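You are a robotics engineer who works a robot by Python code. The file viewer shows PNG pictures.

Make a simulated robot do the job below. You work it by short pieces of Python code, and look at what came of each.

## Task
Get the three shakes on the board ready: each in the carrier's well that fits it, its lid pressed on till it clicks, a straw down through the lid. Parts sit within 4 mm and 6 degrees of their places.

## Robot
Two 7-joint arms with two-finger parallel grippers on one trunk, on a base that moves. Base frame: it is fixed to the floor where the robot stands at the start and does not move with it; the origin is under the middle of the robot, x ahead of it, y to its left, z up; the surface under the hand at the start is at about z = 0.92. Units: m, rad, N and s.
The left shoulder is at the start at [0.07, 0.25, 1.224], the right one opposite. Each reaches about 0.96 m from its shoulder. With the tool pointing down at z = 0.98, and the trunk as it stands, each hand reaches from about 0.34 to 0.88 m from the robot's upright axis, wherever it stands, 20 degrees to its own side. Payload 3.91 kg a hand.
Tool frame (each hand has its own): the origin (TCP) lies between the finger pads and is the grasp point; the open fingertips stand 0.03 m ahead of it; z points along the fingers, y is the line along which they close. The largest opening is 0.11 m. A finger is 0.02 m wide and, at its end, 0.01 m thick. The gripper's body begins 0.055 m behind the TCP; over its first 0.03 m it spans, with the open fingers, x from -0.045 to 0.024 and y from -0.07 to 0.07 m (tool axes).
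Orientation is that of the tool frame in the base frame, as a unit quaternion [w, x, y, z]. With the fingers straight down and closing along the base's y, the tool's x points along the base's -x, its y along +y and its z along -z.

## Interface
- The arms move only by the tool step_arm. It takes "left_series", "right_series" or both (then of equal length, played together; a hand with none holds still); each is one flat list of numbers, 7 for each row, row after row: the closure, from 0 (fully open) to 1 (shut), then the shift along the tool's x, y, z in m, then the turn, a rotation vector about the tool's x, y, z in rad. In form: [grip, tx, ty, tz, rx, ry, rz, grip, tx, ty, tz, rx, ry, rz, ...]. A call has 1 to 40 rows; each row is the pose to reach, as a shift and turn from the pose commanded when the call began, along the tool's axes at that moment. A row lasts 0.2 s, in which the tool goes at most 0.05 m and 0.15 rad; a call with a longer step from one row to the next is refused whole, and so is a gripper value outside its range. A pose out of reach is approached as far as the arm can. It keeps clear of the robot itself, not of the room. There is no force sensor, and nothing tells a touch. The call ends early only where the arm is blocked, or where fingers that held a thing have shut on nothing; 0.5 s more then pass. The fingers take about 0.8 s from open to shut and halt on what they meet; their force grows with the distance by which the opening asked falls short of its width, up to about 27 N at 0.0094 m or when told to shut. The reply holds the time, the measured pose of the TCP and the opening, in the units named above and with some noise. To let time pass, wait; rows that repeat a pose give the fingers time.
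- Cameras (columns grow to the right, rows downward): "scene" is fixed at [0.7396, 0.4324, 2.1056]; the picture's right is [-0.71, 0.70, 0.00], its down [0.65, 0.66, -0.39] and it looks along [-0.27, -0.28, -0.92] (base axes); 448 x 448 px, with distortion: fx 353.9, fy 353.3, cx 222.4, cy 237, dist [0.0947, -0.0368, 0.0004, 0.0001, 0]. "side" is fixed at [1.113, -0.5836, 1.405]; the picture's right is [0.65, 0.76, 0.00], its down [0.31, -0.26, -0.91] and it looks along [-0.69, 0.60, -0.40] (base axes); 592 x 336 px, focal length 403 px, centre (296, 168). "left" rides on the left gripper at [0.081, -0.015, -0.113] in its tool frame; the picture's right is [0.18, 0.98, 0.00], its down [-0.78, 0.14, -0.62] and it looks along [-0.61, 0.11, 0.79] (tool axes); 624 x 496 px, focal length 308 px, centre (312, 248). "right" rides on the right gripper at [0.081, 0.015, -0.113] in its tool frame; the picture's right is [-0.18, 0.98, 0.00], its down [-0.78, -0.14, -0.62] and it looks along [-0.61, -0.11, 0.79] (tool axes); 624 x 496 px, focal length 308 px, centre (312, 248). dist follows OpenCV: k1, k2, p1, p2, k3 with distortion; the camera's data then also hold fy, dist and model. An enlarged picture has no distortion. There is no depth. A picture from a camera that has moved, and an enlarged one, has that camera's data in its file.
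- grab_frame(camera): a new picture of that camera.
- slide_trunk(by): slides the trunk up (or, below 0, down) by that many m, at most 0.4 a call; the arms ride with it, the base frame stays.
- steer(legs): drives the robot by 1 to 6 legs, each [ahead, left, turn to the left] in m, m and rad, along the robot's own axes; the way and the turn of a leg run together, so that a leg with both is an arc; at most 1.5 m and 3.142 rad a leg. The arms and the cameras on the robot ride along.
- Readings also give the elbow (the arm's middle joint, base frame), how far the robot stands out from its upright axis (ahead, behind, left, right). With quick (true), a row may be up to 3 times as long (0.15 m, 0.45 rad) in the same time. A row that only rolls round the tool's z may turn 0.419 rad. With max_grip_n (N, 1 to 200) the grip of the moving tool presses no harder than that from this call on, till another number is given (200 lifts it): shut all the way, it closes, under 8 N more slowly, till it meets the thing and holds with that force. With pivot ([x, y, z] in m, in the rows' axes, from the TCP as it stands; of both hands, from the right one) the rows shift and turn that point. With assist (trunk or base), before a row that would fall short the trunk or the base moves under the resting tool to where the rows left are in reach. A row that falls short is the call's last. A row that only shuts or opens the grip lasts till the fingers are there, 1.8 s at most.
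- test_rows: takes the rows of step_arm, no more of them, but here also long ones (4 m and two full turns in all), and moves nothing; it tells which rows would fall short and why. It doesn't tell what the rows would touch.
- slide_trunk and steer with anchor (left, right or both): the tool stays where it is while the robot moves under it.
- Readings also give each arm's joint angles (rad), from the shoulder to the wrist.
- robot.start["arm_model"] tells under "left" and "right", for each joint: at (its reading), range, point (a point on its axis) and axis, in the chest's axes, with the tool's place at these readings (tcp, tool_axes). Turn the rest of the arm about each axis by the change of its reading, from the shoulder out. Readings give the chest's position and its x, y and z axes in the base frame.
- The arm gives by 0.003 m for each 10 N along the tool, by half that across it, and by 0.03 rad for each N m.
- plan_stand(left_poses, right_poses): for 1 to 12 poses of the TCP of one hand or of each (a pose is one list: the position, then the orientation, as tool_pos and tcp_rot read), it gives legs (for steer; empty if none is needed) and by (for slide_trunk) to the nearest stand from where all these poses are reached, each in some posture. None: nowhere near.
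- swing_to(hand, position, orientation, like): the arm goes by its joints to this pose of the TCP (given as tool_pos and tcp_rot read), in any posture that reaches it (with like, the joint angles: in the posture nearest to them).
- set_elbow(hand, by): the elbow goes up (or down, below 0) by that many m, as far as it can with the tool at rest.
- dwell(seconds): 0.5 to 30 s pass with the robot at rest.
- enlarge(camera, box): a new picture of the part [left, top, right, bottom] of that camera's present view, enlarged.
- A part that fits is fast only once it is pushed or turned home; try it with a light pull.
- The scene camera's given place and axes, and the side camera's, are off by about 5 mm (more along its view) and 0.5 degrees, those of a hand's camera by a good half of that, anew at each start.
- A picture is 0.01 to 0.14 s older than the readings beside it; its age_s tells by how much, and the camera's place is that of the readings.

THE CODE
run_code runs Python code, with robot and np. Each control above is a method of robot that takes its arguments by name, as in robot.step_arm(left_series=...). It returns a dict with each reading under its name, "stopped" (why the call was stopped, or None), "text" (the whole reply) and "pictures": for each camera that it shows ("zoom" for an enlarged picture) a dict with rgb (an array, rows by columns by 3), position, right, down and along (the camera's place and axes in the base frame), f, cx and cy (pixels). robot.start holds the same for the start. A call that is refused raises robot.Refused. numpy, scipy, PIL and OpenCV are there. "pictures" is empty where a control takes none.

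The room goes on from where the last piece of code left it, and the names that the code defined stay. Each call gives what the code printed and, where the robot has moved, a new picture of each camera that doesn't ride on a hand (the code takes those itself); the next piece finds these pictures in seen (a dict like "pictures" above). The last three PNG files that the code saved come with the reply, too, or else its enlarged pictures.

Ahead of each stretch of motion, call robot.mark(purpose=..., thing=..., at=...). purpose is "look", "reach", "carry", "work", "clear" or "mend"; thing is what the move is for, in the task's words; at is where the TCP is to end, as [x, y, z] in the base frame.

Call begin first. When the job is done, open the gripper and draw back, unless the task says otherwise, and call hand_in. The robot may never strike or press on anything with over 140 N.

Request:
begin()

```text
The code runs in /workdir/runs/start0.
clock: 0.0
left_tool_pos: [0.6007, 0.2784, 1.3031]
left_tcp_rot: [-0.001, -0.001, 1.0, 0.0]
left_gripper_width: 0.1099
left_joint angles: [1.929, 0.752, -1.382, 1.494, -1.323, 2.011, -2.32]
left_elbow: [0.3555, 0.5093, 1.3356]
right_tool_pos: [0.447, -0.2255, 1.2414]
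right_tcp_rot: [-0.001, 0.0, 1.0, 0.0]
right_gripper_width: 0.1099
right_joint angles: [1.709, 0.862, -1.11, 2.07, -1.196, 2.011, -1.827]
right_elbow: [0.3391, -0.5434, 1.2693]
trunk travel left (down, up): [-0.659, 0.281]
robot x, y, heading: [-0.0011, -0.0046, 0.003]
stands out: [0.658, 0.29, 0.588, 0.622]
chest position: [0.0061, 0.001, 1.2235]
chest axes: [[1.0, 0.0, -0.0038], [0.0, 1.0, 0.0], [0.0038, 0.0, 1.0]]
at 0 s; pictures: scene, side
```

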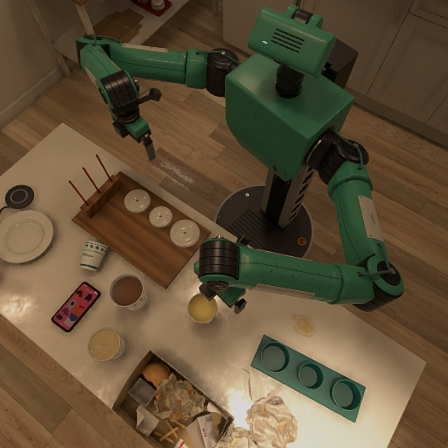

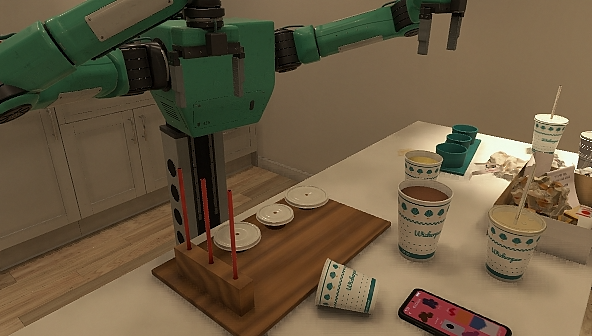

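```python
from PIL import Image
import json
def save(p,name,s=1):
    im=Image.fromarray(np.asarray(p['rgb']).astype(np.uint8))
    if s!=1: im=im.resize((int(im.width*s),int(im.height*s)),Image.LANCZOS)
    im.save(name)
print(robot.start.keys())
print(robot.start['arm_model'])
for k,p in robot.start['pictures'].items():
    print(k,{a:b for a,b in p.items() if a!='rgb'})
save(robot.start['pictures']['scene'],'scene.png',2.5)
r=robot.grab_frame(camera='left'); print(r['text']); L0=r['pictures']['left']; save(L0,'left.png',1.6)
r=robot.grab_frame(camera='right'); R0=r['pictures']['right']; save(R0,'right.png',1.6)
print({a:b for a,b in L0.items() if a!='rgb'})
```

```text
dict_keys(['stopped', 'text', 'clock', 'left_tool_pos', 'left_tcp_rot', 'left_gripper_width', 'left_joint angles', 'left_elbow', 'right_tool_pos', 'right_tcp_rot', 'right_gripper_width', 'right_joint angles', 'right_elbow', 'trunk travel left (down, up)', 'robot x, y, heading', 'stands out', 'chest position', 'chest axes', 'pictures', 'arm_model'])
{'left': {'at': [1.92789, 0.75294, -1.38282, 1.49348, -1.32383, 2.01149, -2.31902], 'range': [[-1.15192, 2.96706], [-0.40143, 2.56563], [-2.56563, 2.56563], [0.03491, 2.51327], [-2.86234, 2.86234], [-2.00713, 2.00713], [-3.00197, 3.00197]], 'point': [[0.0653, 0.1744, 0.0006], [0.0653, 0.25, 0.0006], [0.1472, 0.332, 0.0315], [0.3496, 0.5092, 0.1119], [0.435, 0.4455, 0.1674], [0.5893, 0.279, 0.2758], [0.5897, 0.279, 0.2208]], 'axis': [[0.0, -1.0, 0.0], [-0.3532, 0.0, 0.9355], [-0.6826, -0.6838, -0.2578], [0.4666, -0.1363, -0.8739], [-0.6134, 0.6619, -0.4308], [0.7319, 0.6814, 0.0047], [-0.0066, 0.0003, 1.0]], 'slides': [False, False, False, False, False, False, False], 'tcp': [0.5906, 0.2789, 0.0858], 'tool_axes': [[-1.0, -0.0013, -0.0066], [-0.0013, 1.0, -0.0003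], [0.0066, -0.0003, -1.0]]}, 'right': {'at': [1.70903, 0.86149, -1.1102, 2.07031, -1.1952, 2.00992, -1.82701], 'range': [[-1.15192, 2.96706], [-0.40143, 2.56563], [-2.56563, 2.56563], [0.03491, 2.51327], [-2.86234, 2.86234], [-2.00713, 2.00713], [-3.00197, 3.00197]], 'point': [[0.0653, -0.1744, 0.0006], [0.0653, -0.25, 0.0006], [0.1427, -0.3411, 0.0117], [0.3354, -0.5419, 0.0482], [0.3794, -0.4459, 0.1055], [0.4364, -0.2256, 0.2128], [0.4367, -0.2256, 0.1578]], 'axis': [[0.0, -1.0, 0.0], [0.1417, 0.0, -0.9899], [0.6448, -0.7588, 0.0923], [-0.4608, -0.2895, 0.839], [0.2265, 0.8756, 0.4266], [-0.9673, 0.2534, -0.0065], [0.0067, -0.0001, -1.0]], 'slides': [False, False, False, False, False, False, False], 'tcp': [0.4377, -0.2256, 0.0228], 'tool_axes': [[-1.0, 0.0, -0.0067], [0.0, 1.0, -0.0001], [0.0067, -0.0001, -1.0]]}}
scene {'position': array([0.7396, 0.4324, 2.1056]), 'right': array([-0.7131,  0.701 ,  0.    ]), 'down': array([ 0.6462,  0.6574, -0.3876]), 'along': array([-0.2717, -0.2764, -0.9218]), 'f': 353.9, 'cx': 222.4, 'cy': 237.0, 'fy': 353.3, 'dist': array([ 0.0947, -0.0368,  0.0004,  0.0001,  0.    ]), 'model': 'radial', 'age_s': 0.052}
right {'position': array([ 0.3687, -0.2118,  1.3567]), 'right': array([1.789e-01, 9.839e-01, 7.000e-04]), 'down': array([ 0.7758, -0.1416,  0.6149]), 'along': array([ 0.6051, -0.1095, -0.7886]), 'f': 307.7, 'cx': 312.0, 'cy': 248.0, 'age_s': 0.022}
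left {'position': array([0.5192, 0.2651, 1.417 ]), 'right': array([-1.787e-01,  9.839e-01, -7.000e-04]), 'down': array([0.7748, 0.1412, 0.6162]), 'along': array([ 0.6064,  0.1096, -0.7876]), 'f': 307.7, 'cx': 312.0, 'cy': 248.0, 'age_s': 0.023}
side {'position': array([ 1.113 , -0.5836,  1.405 ]), 'right': array([0.652 , 0.7582, 0.    ]), 'down': array([ 0.307 , -0.264 , -0.9144]), 'along': array([-0.6933,  0.5962, -0.4049]), 'f': 402.8, 'cx': 296.0, 'cy': 168.0, 'age_s': 0.033}
taken
{'position': array([0.5192, 0.2651, 1.417 ]), 'right': array([-1.787e-01,  9.839e-01, -7.000e-04]), 'down': array([0.7748, 0.1412, 0.6162]), 'along': array([ 0.6064,  0.1096, -0.7876]), 'f': 307.7, 'cx': 312.0, 'cy': 248.0, 'age_s': 0.023}
at 0 s; pictures: scene.png, left.png, right.png
```

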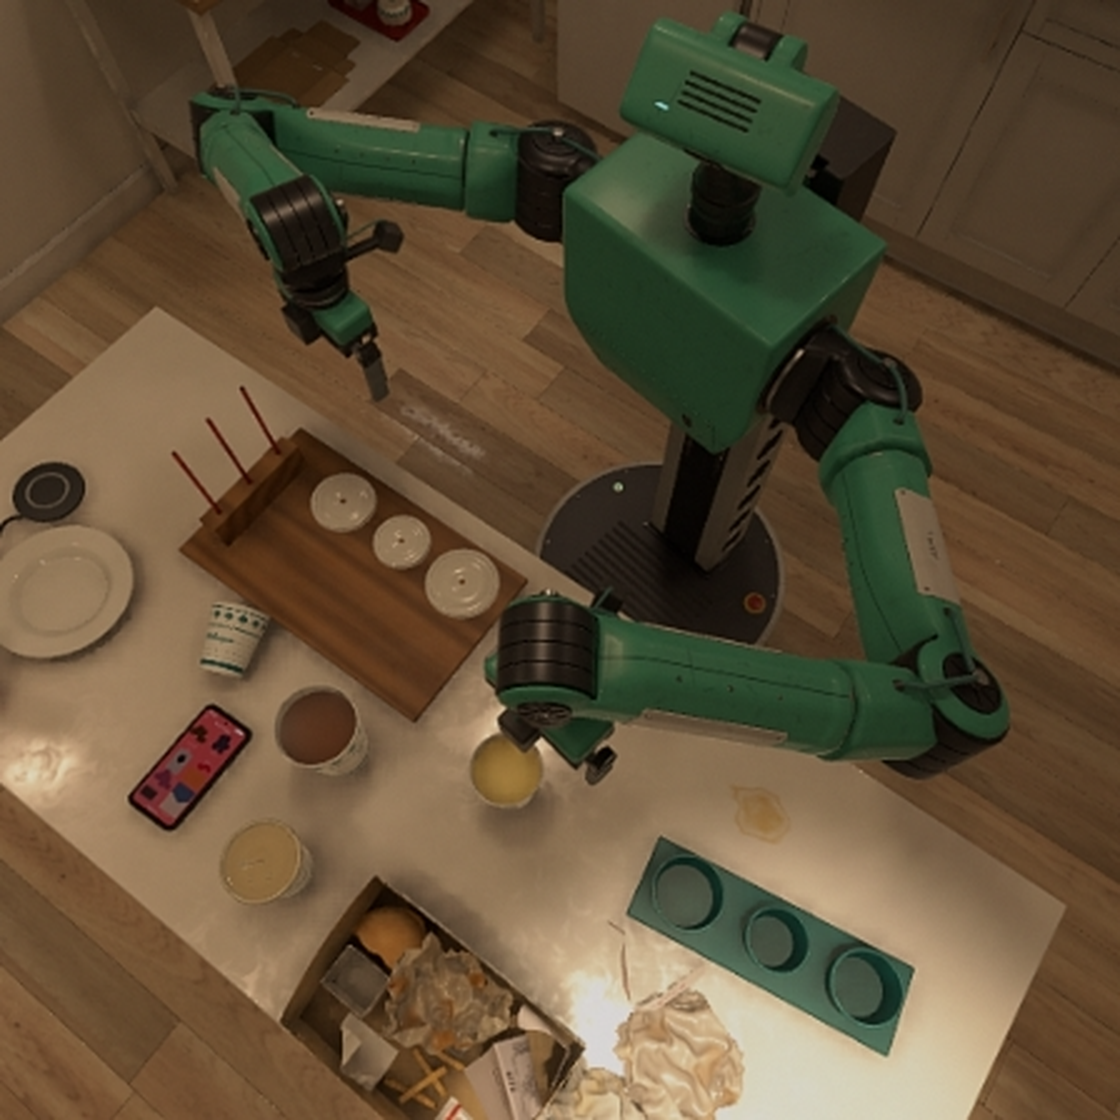

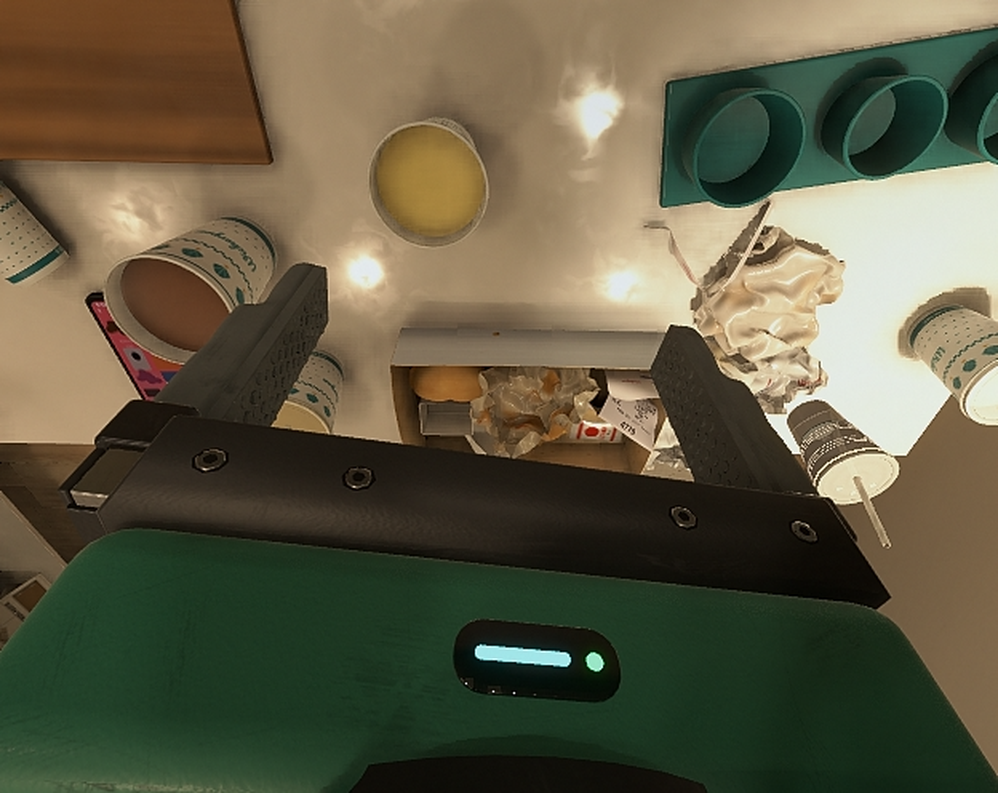

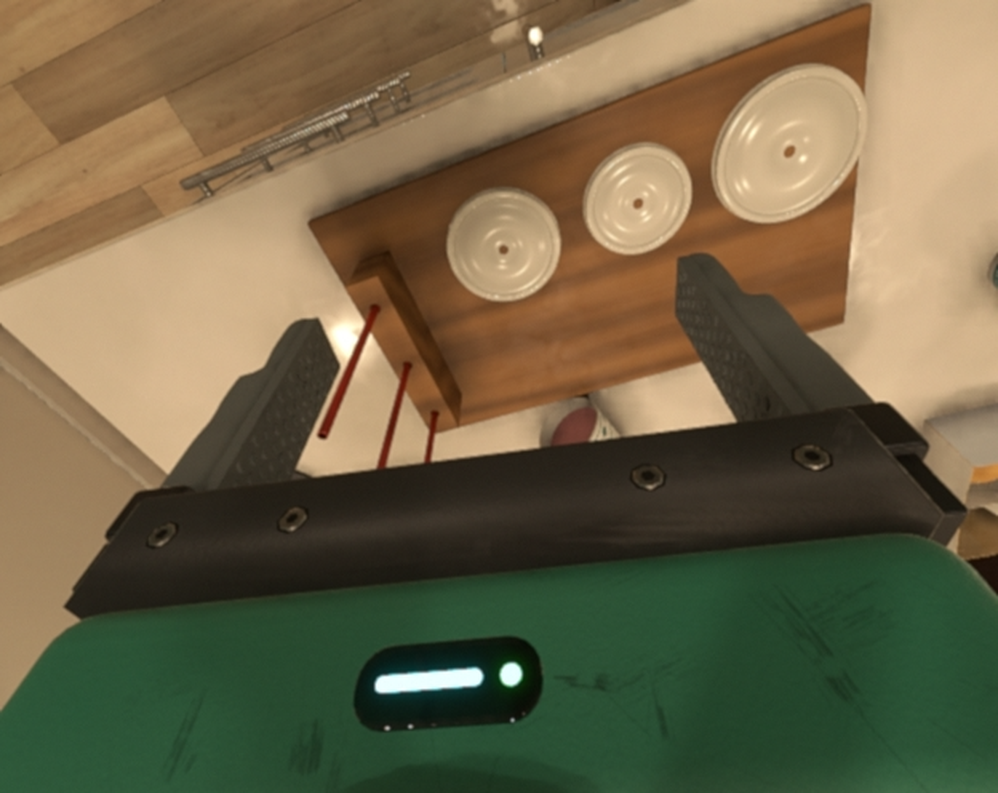

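```python
Z={}
def zoom(cam,box,name,s=1):
    r=robot.enlarge(camera=cam,box=box); p=r['pictures']['zoom']; Z[name]=p; save(p,name+'.png',s); print(name,p['rgb'].shape,{a:b for a,b in p.items() if a!='rgb'}); return p
zoom('side',[370,60,592,300],'a')
zoom('side',[130,140,400,336],'b')
zoom('scene',[40,220,240,400],'c')
```

```text
a (336, 592, 3) {'position': array([ 1.113 , -0.5836,  1.405 ]), 'right': array([0.652 , 0.7582, 0.    ]), 'down': array([ 0.307 , -0.264 , -0.9144]), 'along': array([-0.6933,  0.5962, -0.4049]), 'f': 563.9, 'cx': 177.6, 'cy': 151.2, 'age_s': 0.033}
b (336, 592, 3) {'position': array([ 1.113 , -0.5836,  1.405 ]), 'right': array([0.652 , 0.7582, 0.    ]), 'down': array([ 0.307 , -0.264 , -0.9144]), 'along': array([-0.6933,  0.5962, -0.4049]), 'f': 690.5, 'cx': 349.1, 'cy': 48.0, 'age_s': 0.033}
c (448, 448, 3) {'position': array([0.7396, 0.4324, 2.1056]), 'right': array([-0.7131,  0.701 ,  0.    ]), 'down': array([ 0.6462,  0.6574, -0.3876]), 'along': array([-0.2717, -0.2764, -0.9218]), 'f': 808.3, 'cx': 407.7, 'cy': 60.2, 'age_s': 0.052}
at 0 s; pictures: a.png, b.png, c.png
```

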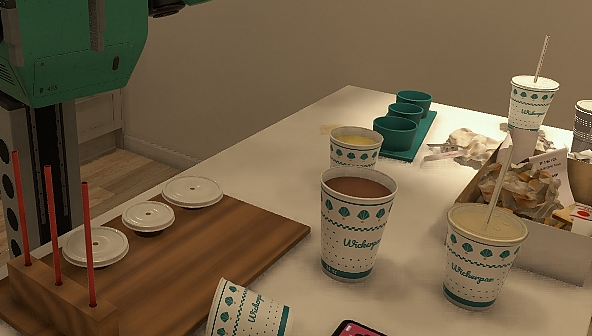

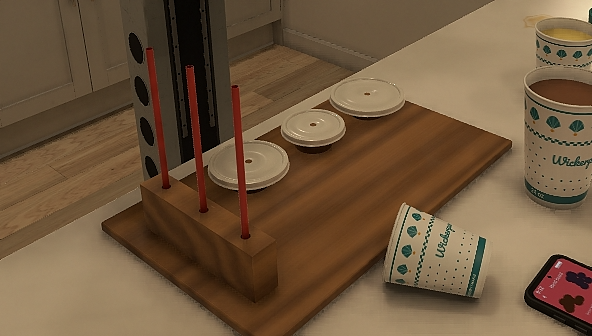

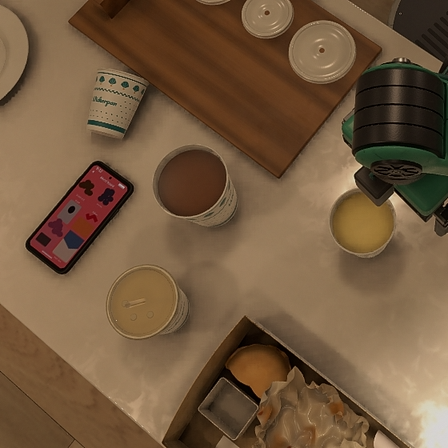

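```python
zoom('side',[300,240,400,325],'a',2)
zoom('right',[310,220,410,300],'b',1.5)
zoom('side',[470,170,570,290],'c',2)
```

```text
a (336, 592, 3) {'position': array([ 1.113 , -0.5836,  1.405 ]), 'right': array([0.652 , 0.7582, 0.    ]), 'down': array([ 0.307 , -0.264 , -0.9144]), 'along': array([-0.6933,  0.5962, -0.4049]), 'f': 1592.1, 'cx': 82.5, 'cy': -284.6, 'age_s': 0.033}
b (496, 624, 3) {'position': array([ 0.3687, -0.2118,  1.3567]), 'right': array([1.789e-01, 9.839e-01, 7.000e-04]), 'down': array([ 0.7758, -0.1416,  0.6149]), 'along': array([ 0.6051, -0.1095, -0.7886]), 'f': 1907.7, 'cx': 14.4, 'cy': 173.6, 'age_s': 0.022}
c (336, 592, 3) {'position': array([ 1.113 , -0.5836,  1.405 ]), 'right': array([0.652 , 0.7582, 0.    ]), 'down': array([ 0.307 , -0.264 , -0.9144]), 'along': array([-0.6933,  0.5962, -0.4049]), 'f': 1127.7, 'cx': -236.8, 'cy': -5.6, 'age_s': 0.033}
at 0 s; pictures: a.png, b.png, c.png
```

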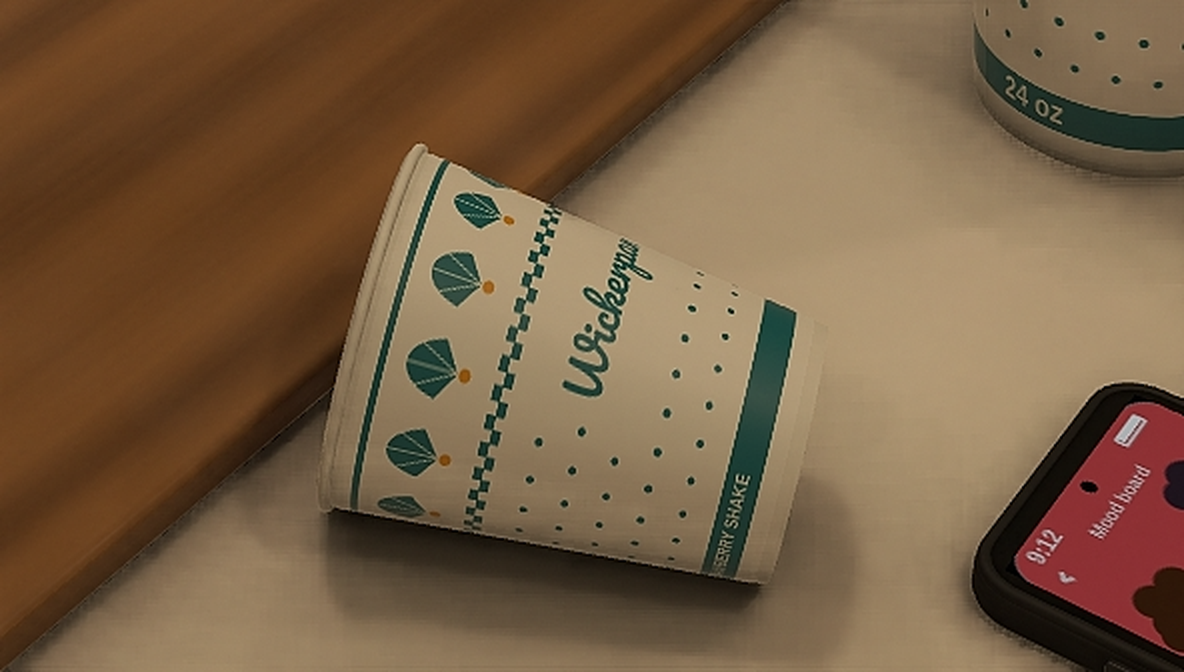

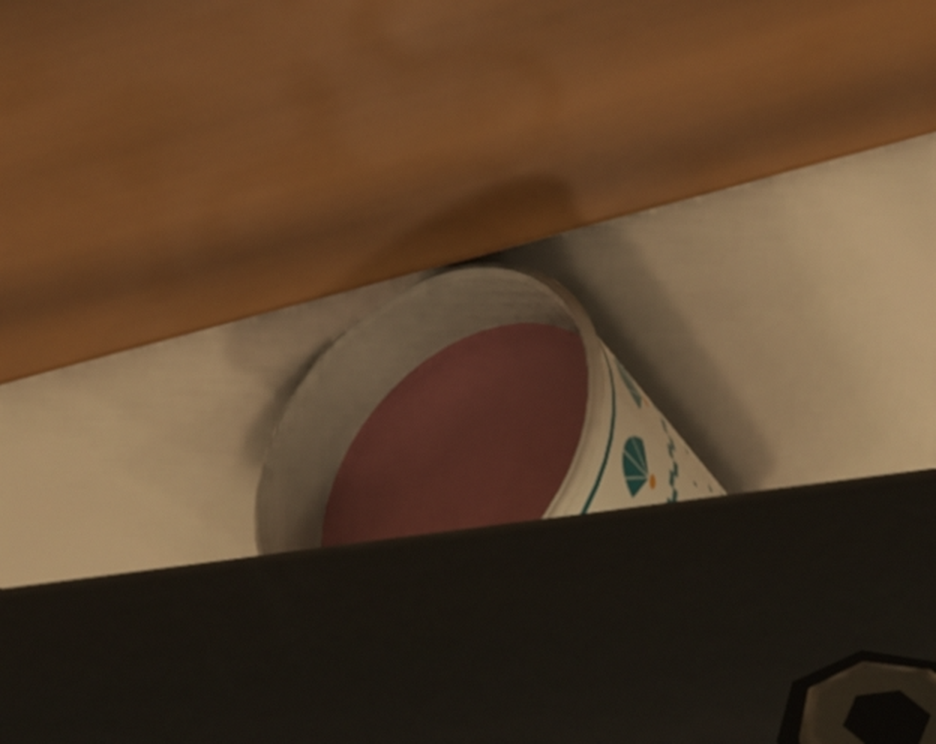

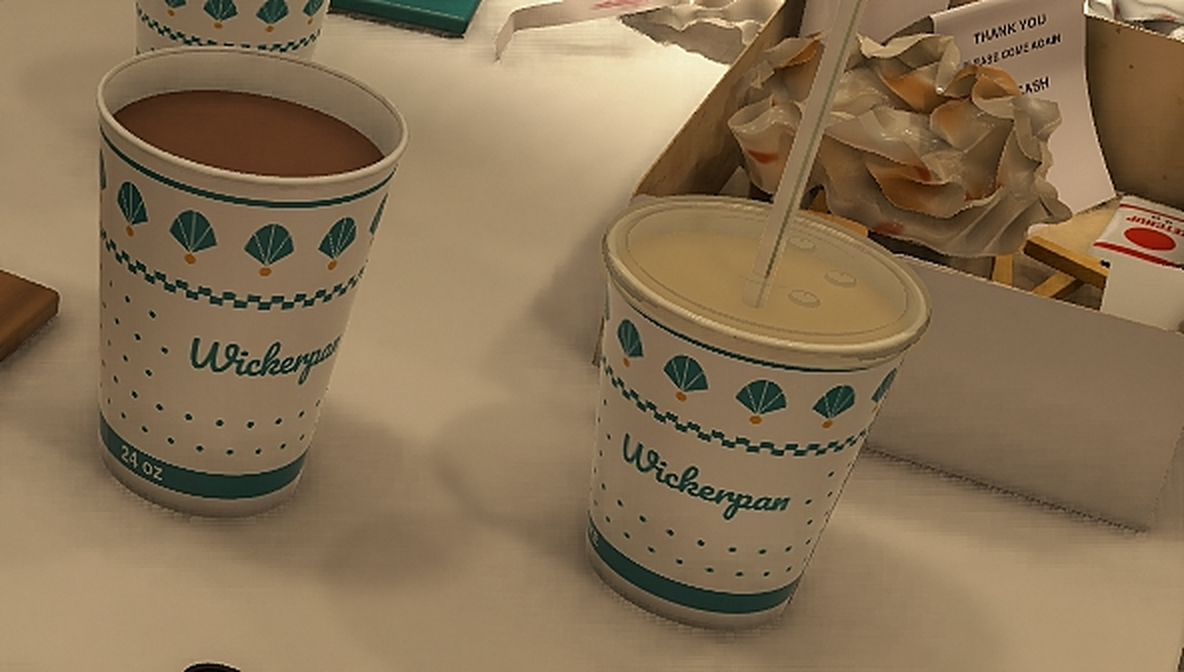

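```python
zoom('scene',[55,215,135,295],'d',2)
zoom('scene',[115,175,205,265],'e',2)
zoom('scene',[245,315,375,445],'f',2)
```

```text
d (448, 448, 3) {'position': array([0.7396, 0.4324, 2.1056]), 'right': array([-0.7131,  0.701 ,  0.    ]), 'down': array([ 0.6462,  0.6574, -0.3876]), 'along': array([-0.2717, -0.2764, -0.9218]), 'f': 1992.4, 'cx': 930.3, 'cy': 123.5, 'age_s': 0.052}
e (448, 448, 3) {'position': array([0.7396, 0.4324, 2.1056]), 'right': array([-0.7131,  0.701 ,  0.    ]), 'down': array([ 0.6462,  0.6574, -0.3876]), 'along': array([-0.2717, -0.2764, -0.9218]), 'f': 1763.7, 'cx': 532.5, 'cy': 308.5, 'age_s': 0.052}
f (448, 448, 3) {'position': array([0.7396, 0.4324, 2.1056]), 'right': array([-0.7131,  0.701 ,  0.    ]), 'down': array([ 0.6462,  0.6574, -0.3876]), 'along': array([-0.2717, -0.2764, -0.9218]), 'f': 1241.5, 'cx': -77.1, 'cy': -265.9, 'age_s': 0.052}
at 0 s; pictures: d.png, e.png, f.png
```

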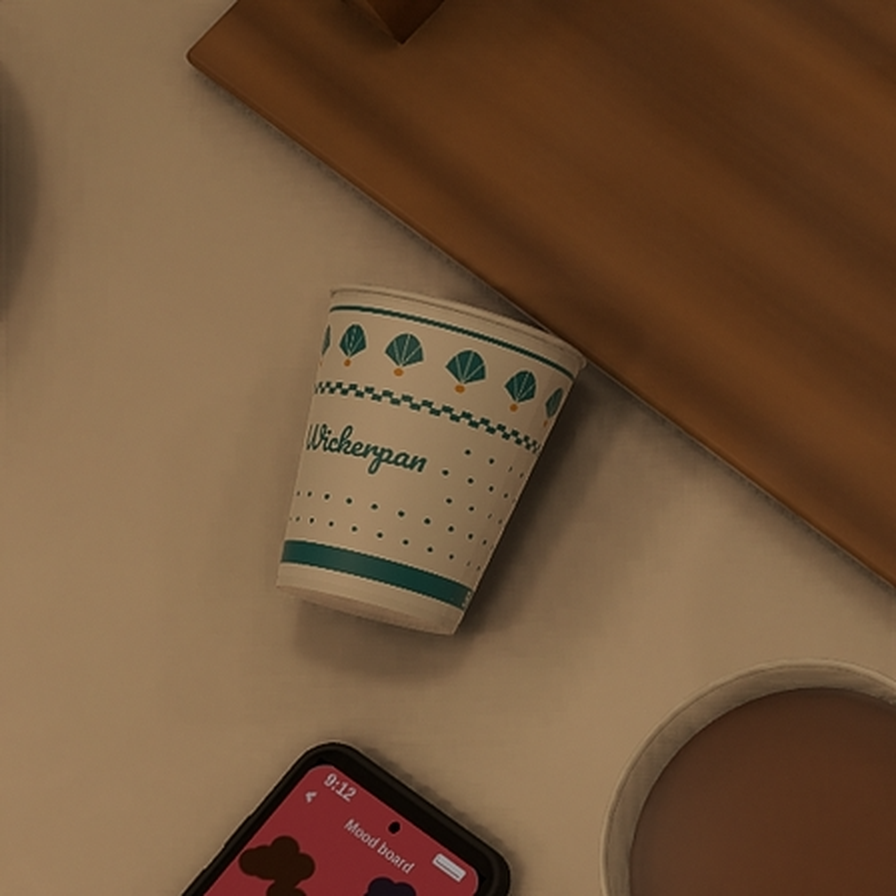

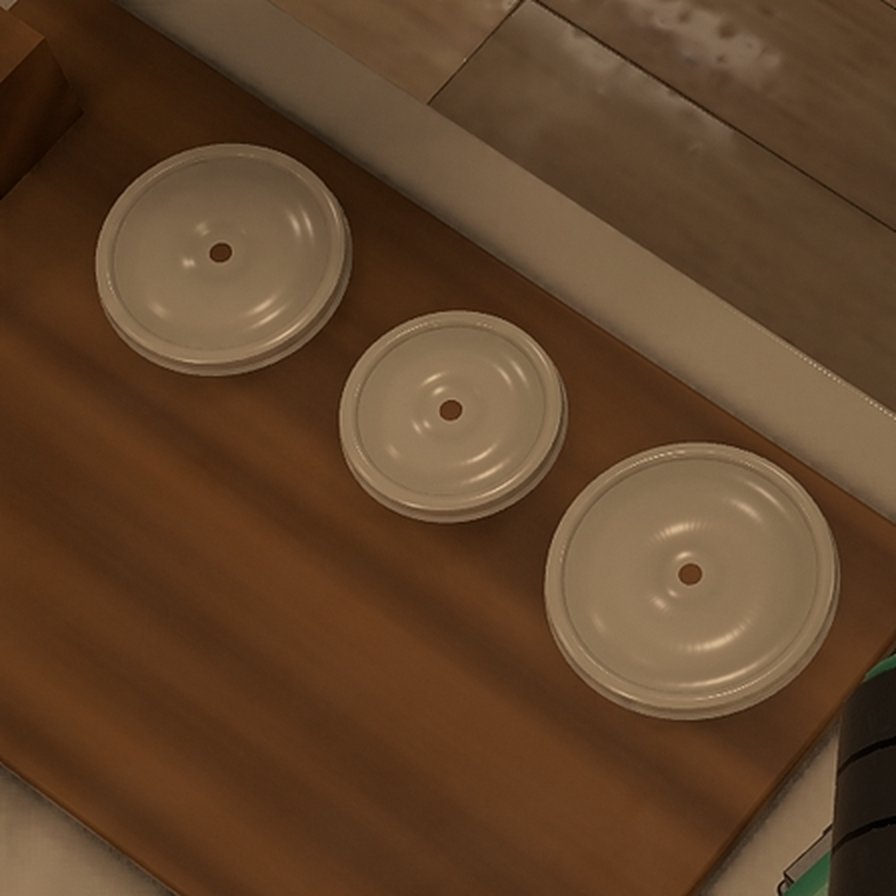

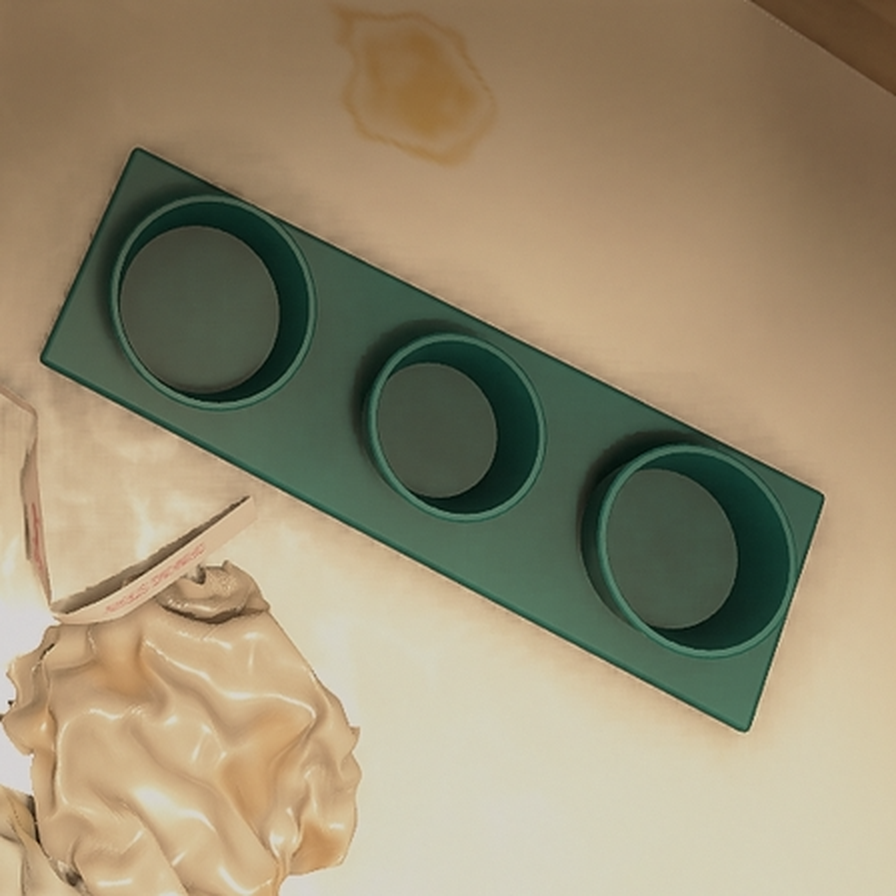

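```python
import cv2
from scipy.spatial.transform import Rotation as Rot
from scipy.optimize import least_squares
def zoom(cam,box,name,s=1,sv=True):
    r=robot.enlarge(camera=cam,box=[float(b) for b in box]); p=r['pictures']['zoom']; p['cam']=cam; Z[name]=p
    if sv: save(p,name+'.png',s)
    return p
def camR(p):
    M=np.array([p['right'],p['down'],p['along']],float); u,s,vt=np.linalg.svd(M); return u@vt
def proj(p,X):
    X=np.atleast_2d(np.asarray(X,float)); c=(X-p['position'])@camR(p).T
    x=c[:,0]/c[:,2]; y=c[:,1]/c[:,2]
    if 'dist' in p:
        k1,k2,p1,p2,k3=p['dist']; r2=x*x+y*y; d=1+k1*r2+k2*r2*r2
        x,y=x*d+2*p1*x*y+p2*(r2+2*x*x), y*d+p1*(r2+2*y*y)+2*p2*x*y
    return np.stack([p['f']*x+p['cx'],p.get('fy',p['f'])*y+p['cy']],1)
def ray(p,uv):
    u,v=uv
    if 'dist' in p:
        K=np.array([[p['f'],0,p['cx']],[0,p['fy'],p['cy']],[0,0,1]])
        x,y=cv2.undistortPoints(np.array([[[u,v]]],float),K,np.array(p['dist']))[0,0]
    else: x,y=(u-p['cx'])/p['f'],(v-p['cy'])/p['f']
    d=camR(p).T@np.array([x,y,1]); return d/np.linalg.norm(d)
def onz(p,uv,z):
    d=ray(p,uv); return p['position']+d*(z-p['position'][2])/d[2]
def tri(obs):
    A=np.zeros((3,3));b=np.zeros(3)
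    for p,uv in obs:
        d=ray(p,uv); M=np.eye(3)-np.outer(d,d); A+=M; b+=M@p['position']
    X=np.linalg.solve(A,b)
    return X,[float(np.round(np.linalg.norm(np.cross(X-p['position'],ray(p,uv)))*1000,1)) for p,uv in obs]
np.set_printoptions(precision=4,suppress=True,linewidth=160)
S0=robot.start['pictures']['scene']; D0=robot.start['pictures']['side']
pts={'lidM':[(S0,(343/2.5,501/2.5)),(D0,(237,234)),(R0,(504/1.6,250/1.6))],
'lidS':[(S0,(401/2.5,540/2.5)),(D0,(275,212)),(R0,(638/1.6,203/1.6))],
'lidL':[(S0,(462/2.5,581/2.5)),(D0,(307,195)),(R0,(790/1.6,151/1.6))],
'straw1top':[(S0,(243/2.5,388/2.5)),(D0,(180,168)),(R0,(323/1.6,435/1.6))],
'straw2top':[(S0,(209/2.5,420/2.5)),(D0,(203,179))],
'straw3top':[(S0,(175/2.5,453/2.5)),(D0,(229,191))],
'straw1b':[(S0,(279/2.5,452/2.5)),(D0,(189,249)),(R0,(375/1.6,308/1.6))],
'straw2b':[(S0,(249/2.5,481/2.5)),(D0,(211,263)),(R0,(407/1.6,365/1.6))],
'straw3b':[(S0,(218/2.5,512/2.5)),(D0,(235,278)),(R0,(435/1.6,413/1.6))],
'brown':[(S0,(318/2.5,727/2.5)),(D0,(425,191))],
'yellow':[(S0,(507/2.5,771/2.5)),(D0,(424,157)),(L0,(429/1.6,184/1.6))],
'tan':[(S0,(261/2.5,861/2.5)),(D0,(517,218))],
'well1':[(S0,(687/2.5,891/2.5)),(D0,(452,148)),(L0,(748/1.6,148/1.6))],
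'well2':[(S0,(776/2.5,940/2.5)),(D0,(459,138)),(L0,(893/1.6,127/1.6))],
'well3':[(S0,(864/2.5,988/2.5)),(D0,(465,128))],
'boardcorner':[(S0,(416/2.5,719/2.5)),(D0,(390,222)),(L0,(271/1.6,163/1.6)),(R0,(843/1.6,323/1.6))],
}
P={}
for k,o in pts.items():
    P[k],e=tri(o); print(k,P[k],e)
```

```text
lidM [ 0.5222 -0.2326  0.9614] [0.8, 2.2, 2.8]
lidS [ 0.5041 -0.1239  0.9624] [0.5, 2.9, 2.6]
lidL [ 0.4863 -0.0146  0.9609] [2.4, 3.2, 1.2]
straw1top [ 0.5423 -0.3428  1.1439] [1.0, 3.7, 4.5]
straw2top [ 0.603  -0.3316  1.1433] [0.8, 0.8]
straw3top [ 0.6614 -0.3221  1.1422] [0.5, 0.5]
straw1b [ 0.5416 -0.3441  0.988 ] [1.1, 2.9, 3.8]
straw2b [ 0.6018 -0.335   0.9878] [0.8, 3.0, 3.6]
straw3b [ 0.6618 -0.3252  0.9876] [1.5, 2.3, 3.3]
brown [0.7572 0.0432 1.0572] [0.5, 0.5]
yellow [0.6298 0.2351 1.035 ] [1.5, 3.3, 4.4]
tan [0.9004 0.1133 1.0359] [0.9, 0.9]
well1 [0.5703 0.4812 0.9793] [2.4, 4.5, 3.0]
well2 [0.5349 0.5889 0.9756] [2.2, 3.1, 2.2]
well3 [0.502  0.6892 0.9799] [1.6, 1.6]
boardcorner [0.6628 0.079  0.9314] [4.1, 1.1, 0.9, 2.8]
at 0 s; pictures: none, as the robot has not moved
```

```python
CUR={'scene':S0,'side':D0,'left':L0,'right':R0}
SZ={'scene':(448,448),'side':(592,336),'left':(624,496),'right':(624,496)}
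def zat(cam,X,name,k=6,s=1,sv=True,fresh=False):
    if fresh or cam in('left','right'):
        CUR[cam]=robot.grab_frame(camera=cam)['pictures'][cam]
    u,v=proj(CUR[cam],X)[0]; W,H=SZ[cam]; w,h=W/k/2,H/k/2
    u=min(max(u,w),W-w); v=min(max(v,h),H-h)
    return zoom(cam,[u-w,v-h,u+w,v+h],name,s,sv)
for k in ['lidM','lidS','lidL']:
    zat('side',P[k]-[0,0,0.01],'side_'+k,6,2)
```

```text
at 0 s; pictures: side_lidM.png, side_lidS.png, side_lidL.png
```

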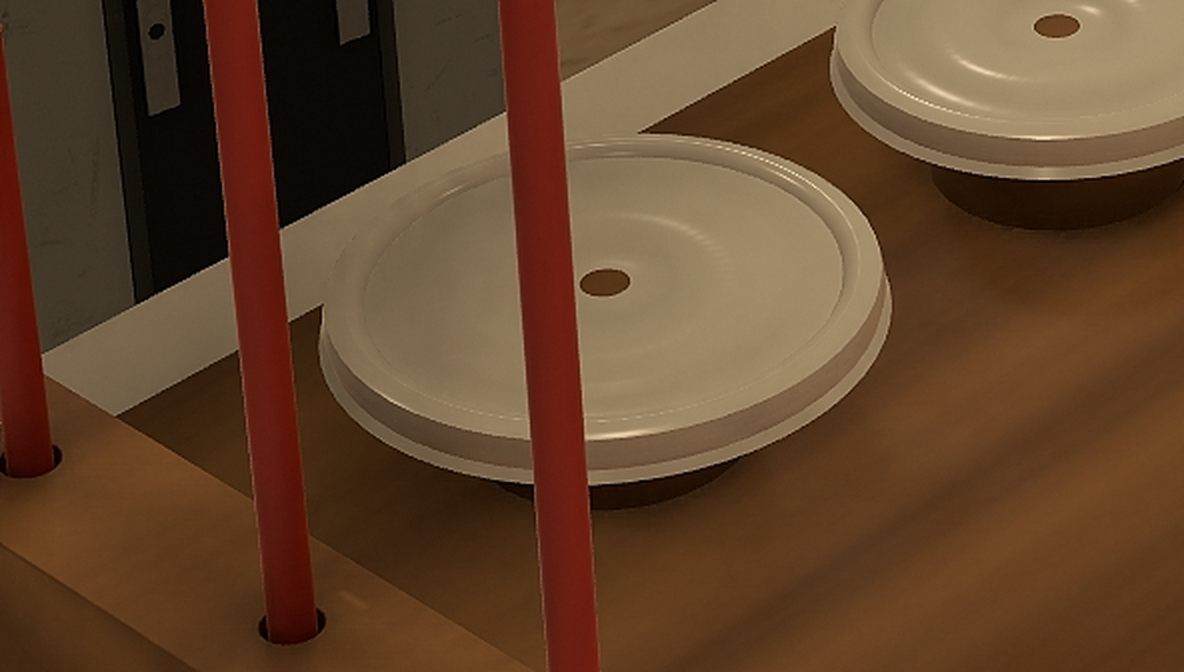

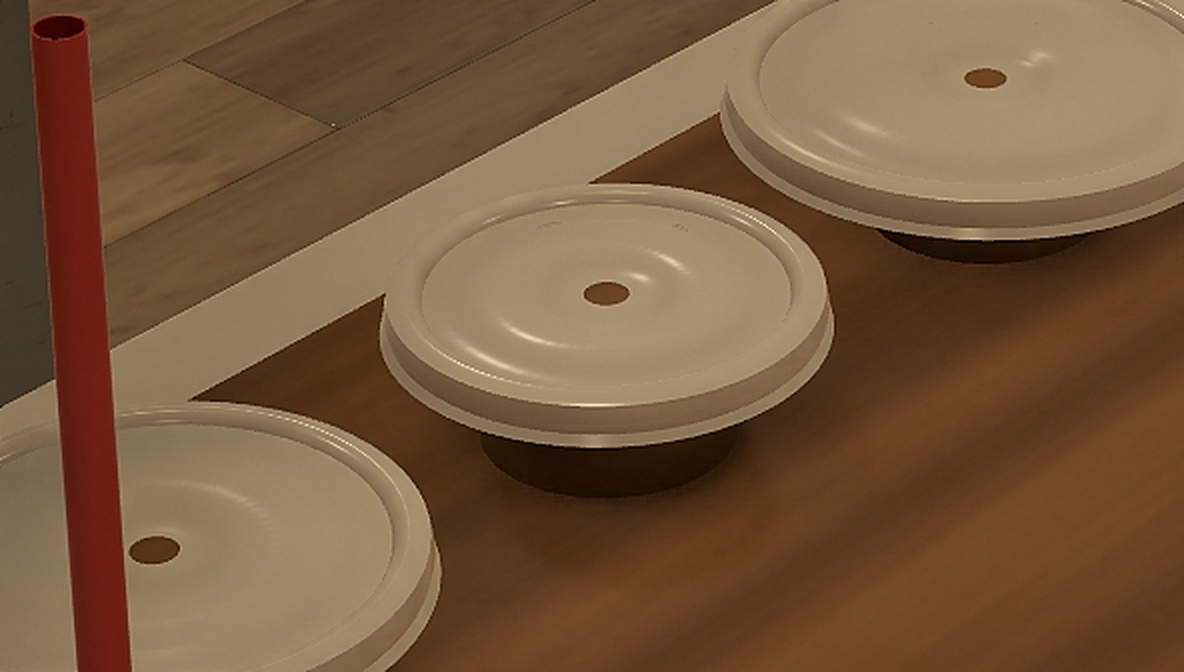

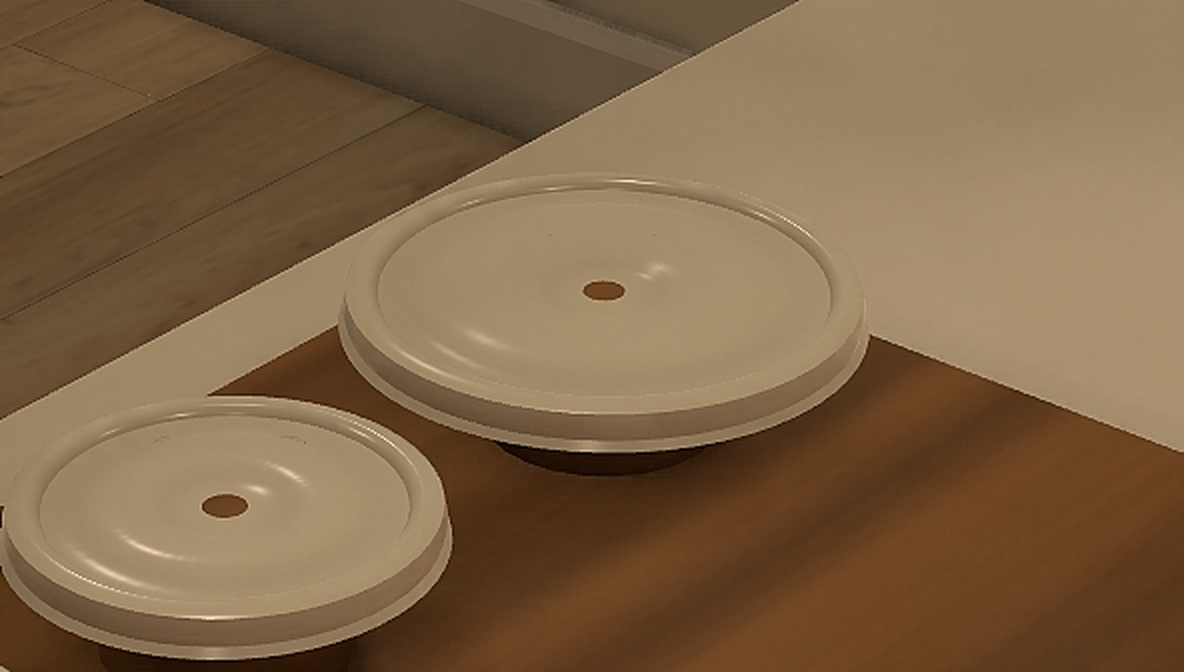

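```python
for k in ['lidM','lidS','lidL']:
    zat('scene',P[k],'scene_'+k,6,1,False)
    zat('right',P[k],'right_'+k,4,1,False)
for k in ['brown','yellow','well1','well2','well3']:
    zat('scene',P[k],'scene_'+k,6,1,False)
    zat('side',P[k],'side_'+k,6,1,False)
    zat('left',P[k],'left_'+k,4,1,False)
def mosaic(names,fn,cols=3,s=1):
    ims=[Image.fromarray(Z[n]['rgb']) if isinstance(n,str) else n for n in names]
    w=max(i.width for i in ims);h=max(i.height for i in ims)
    M=Image.new('RGB',(w*cols,h*((len(ims)+cols-1)//cols)))
    for i,im in enumerate(ims): M.paste(im,((i%cols)*w,(i//cols)*h))
    if s!=1: M=M.resize((int(M.width*s),int(M.height*s)),Image.LANCZOS)
    M.save(fn)
mosaic(['scene_'+k for k in ['lidM','lidS','lidL','brown','yellow','well1','well2','well3']],'m1.png')
mosaic(['side_'+k for k in ['brown','yellow','well1','well3']],'m2.png',2)
mosaic(['right_lidM','right_lidS','right_lidL','left_brown','left_yellow','left_well1','left_well2','left_well3'],'m3.png',3)
```

```text
at 0 s; pictures: m1.png, m2.png, m3.png
```

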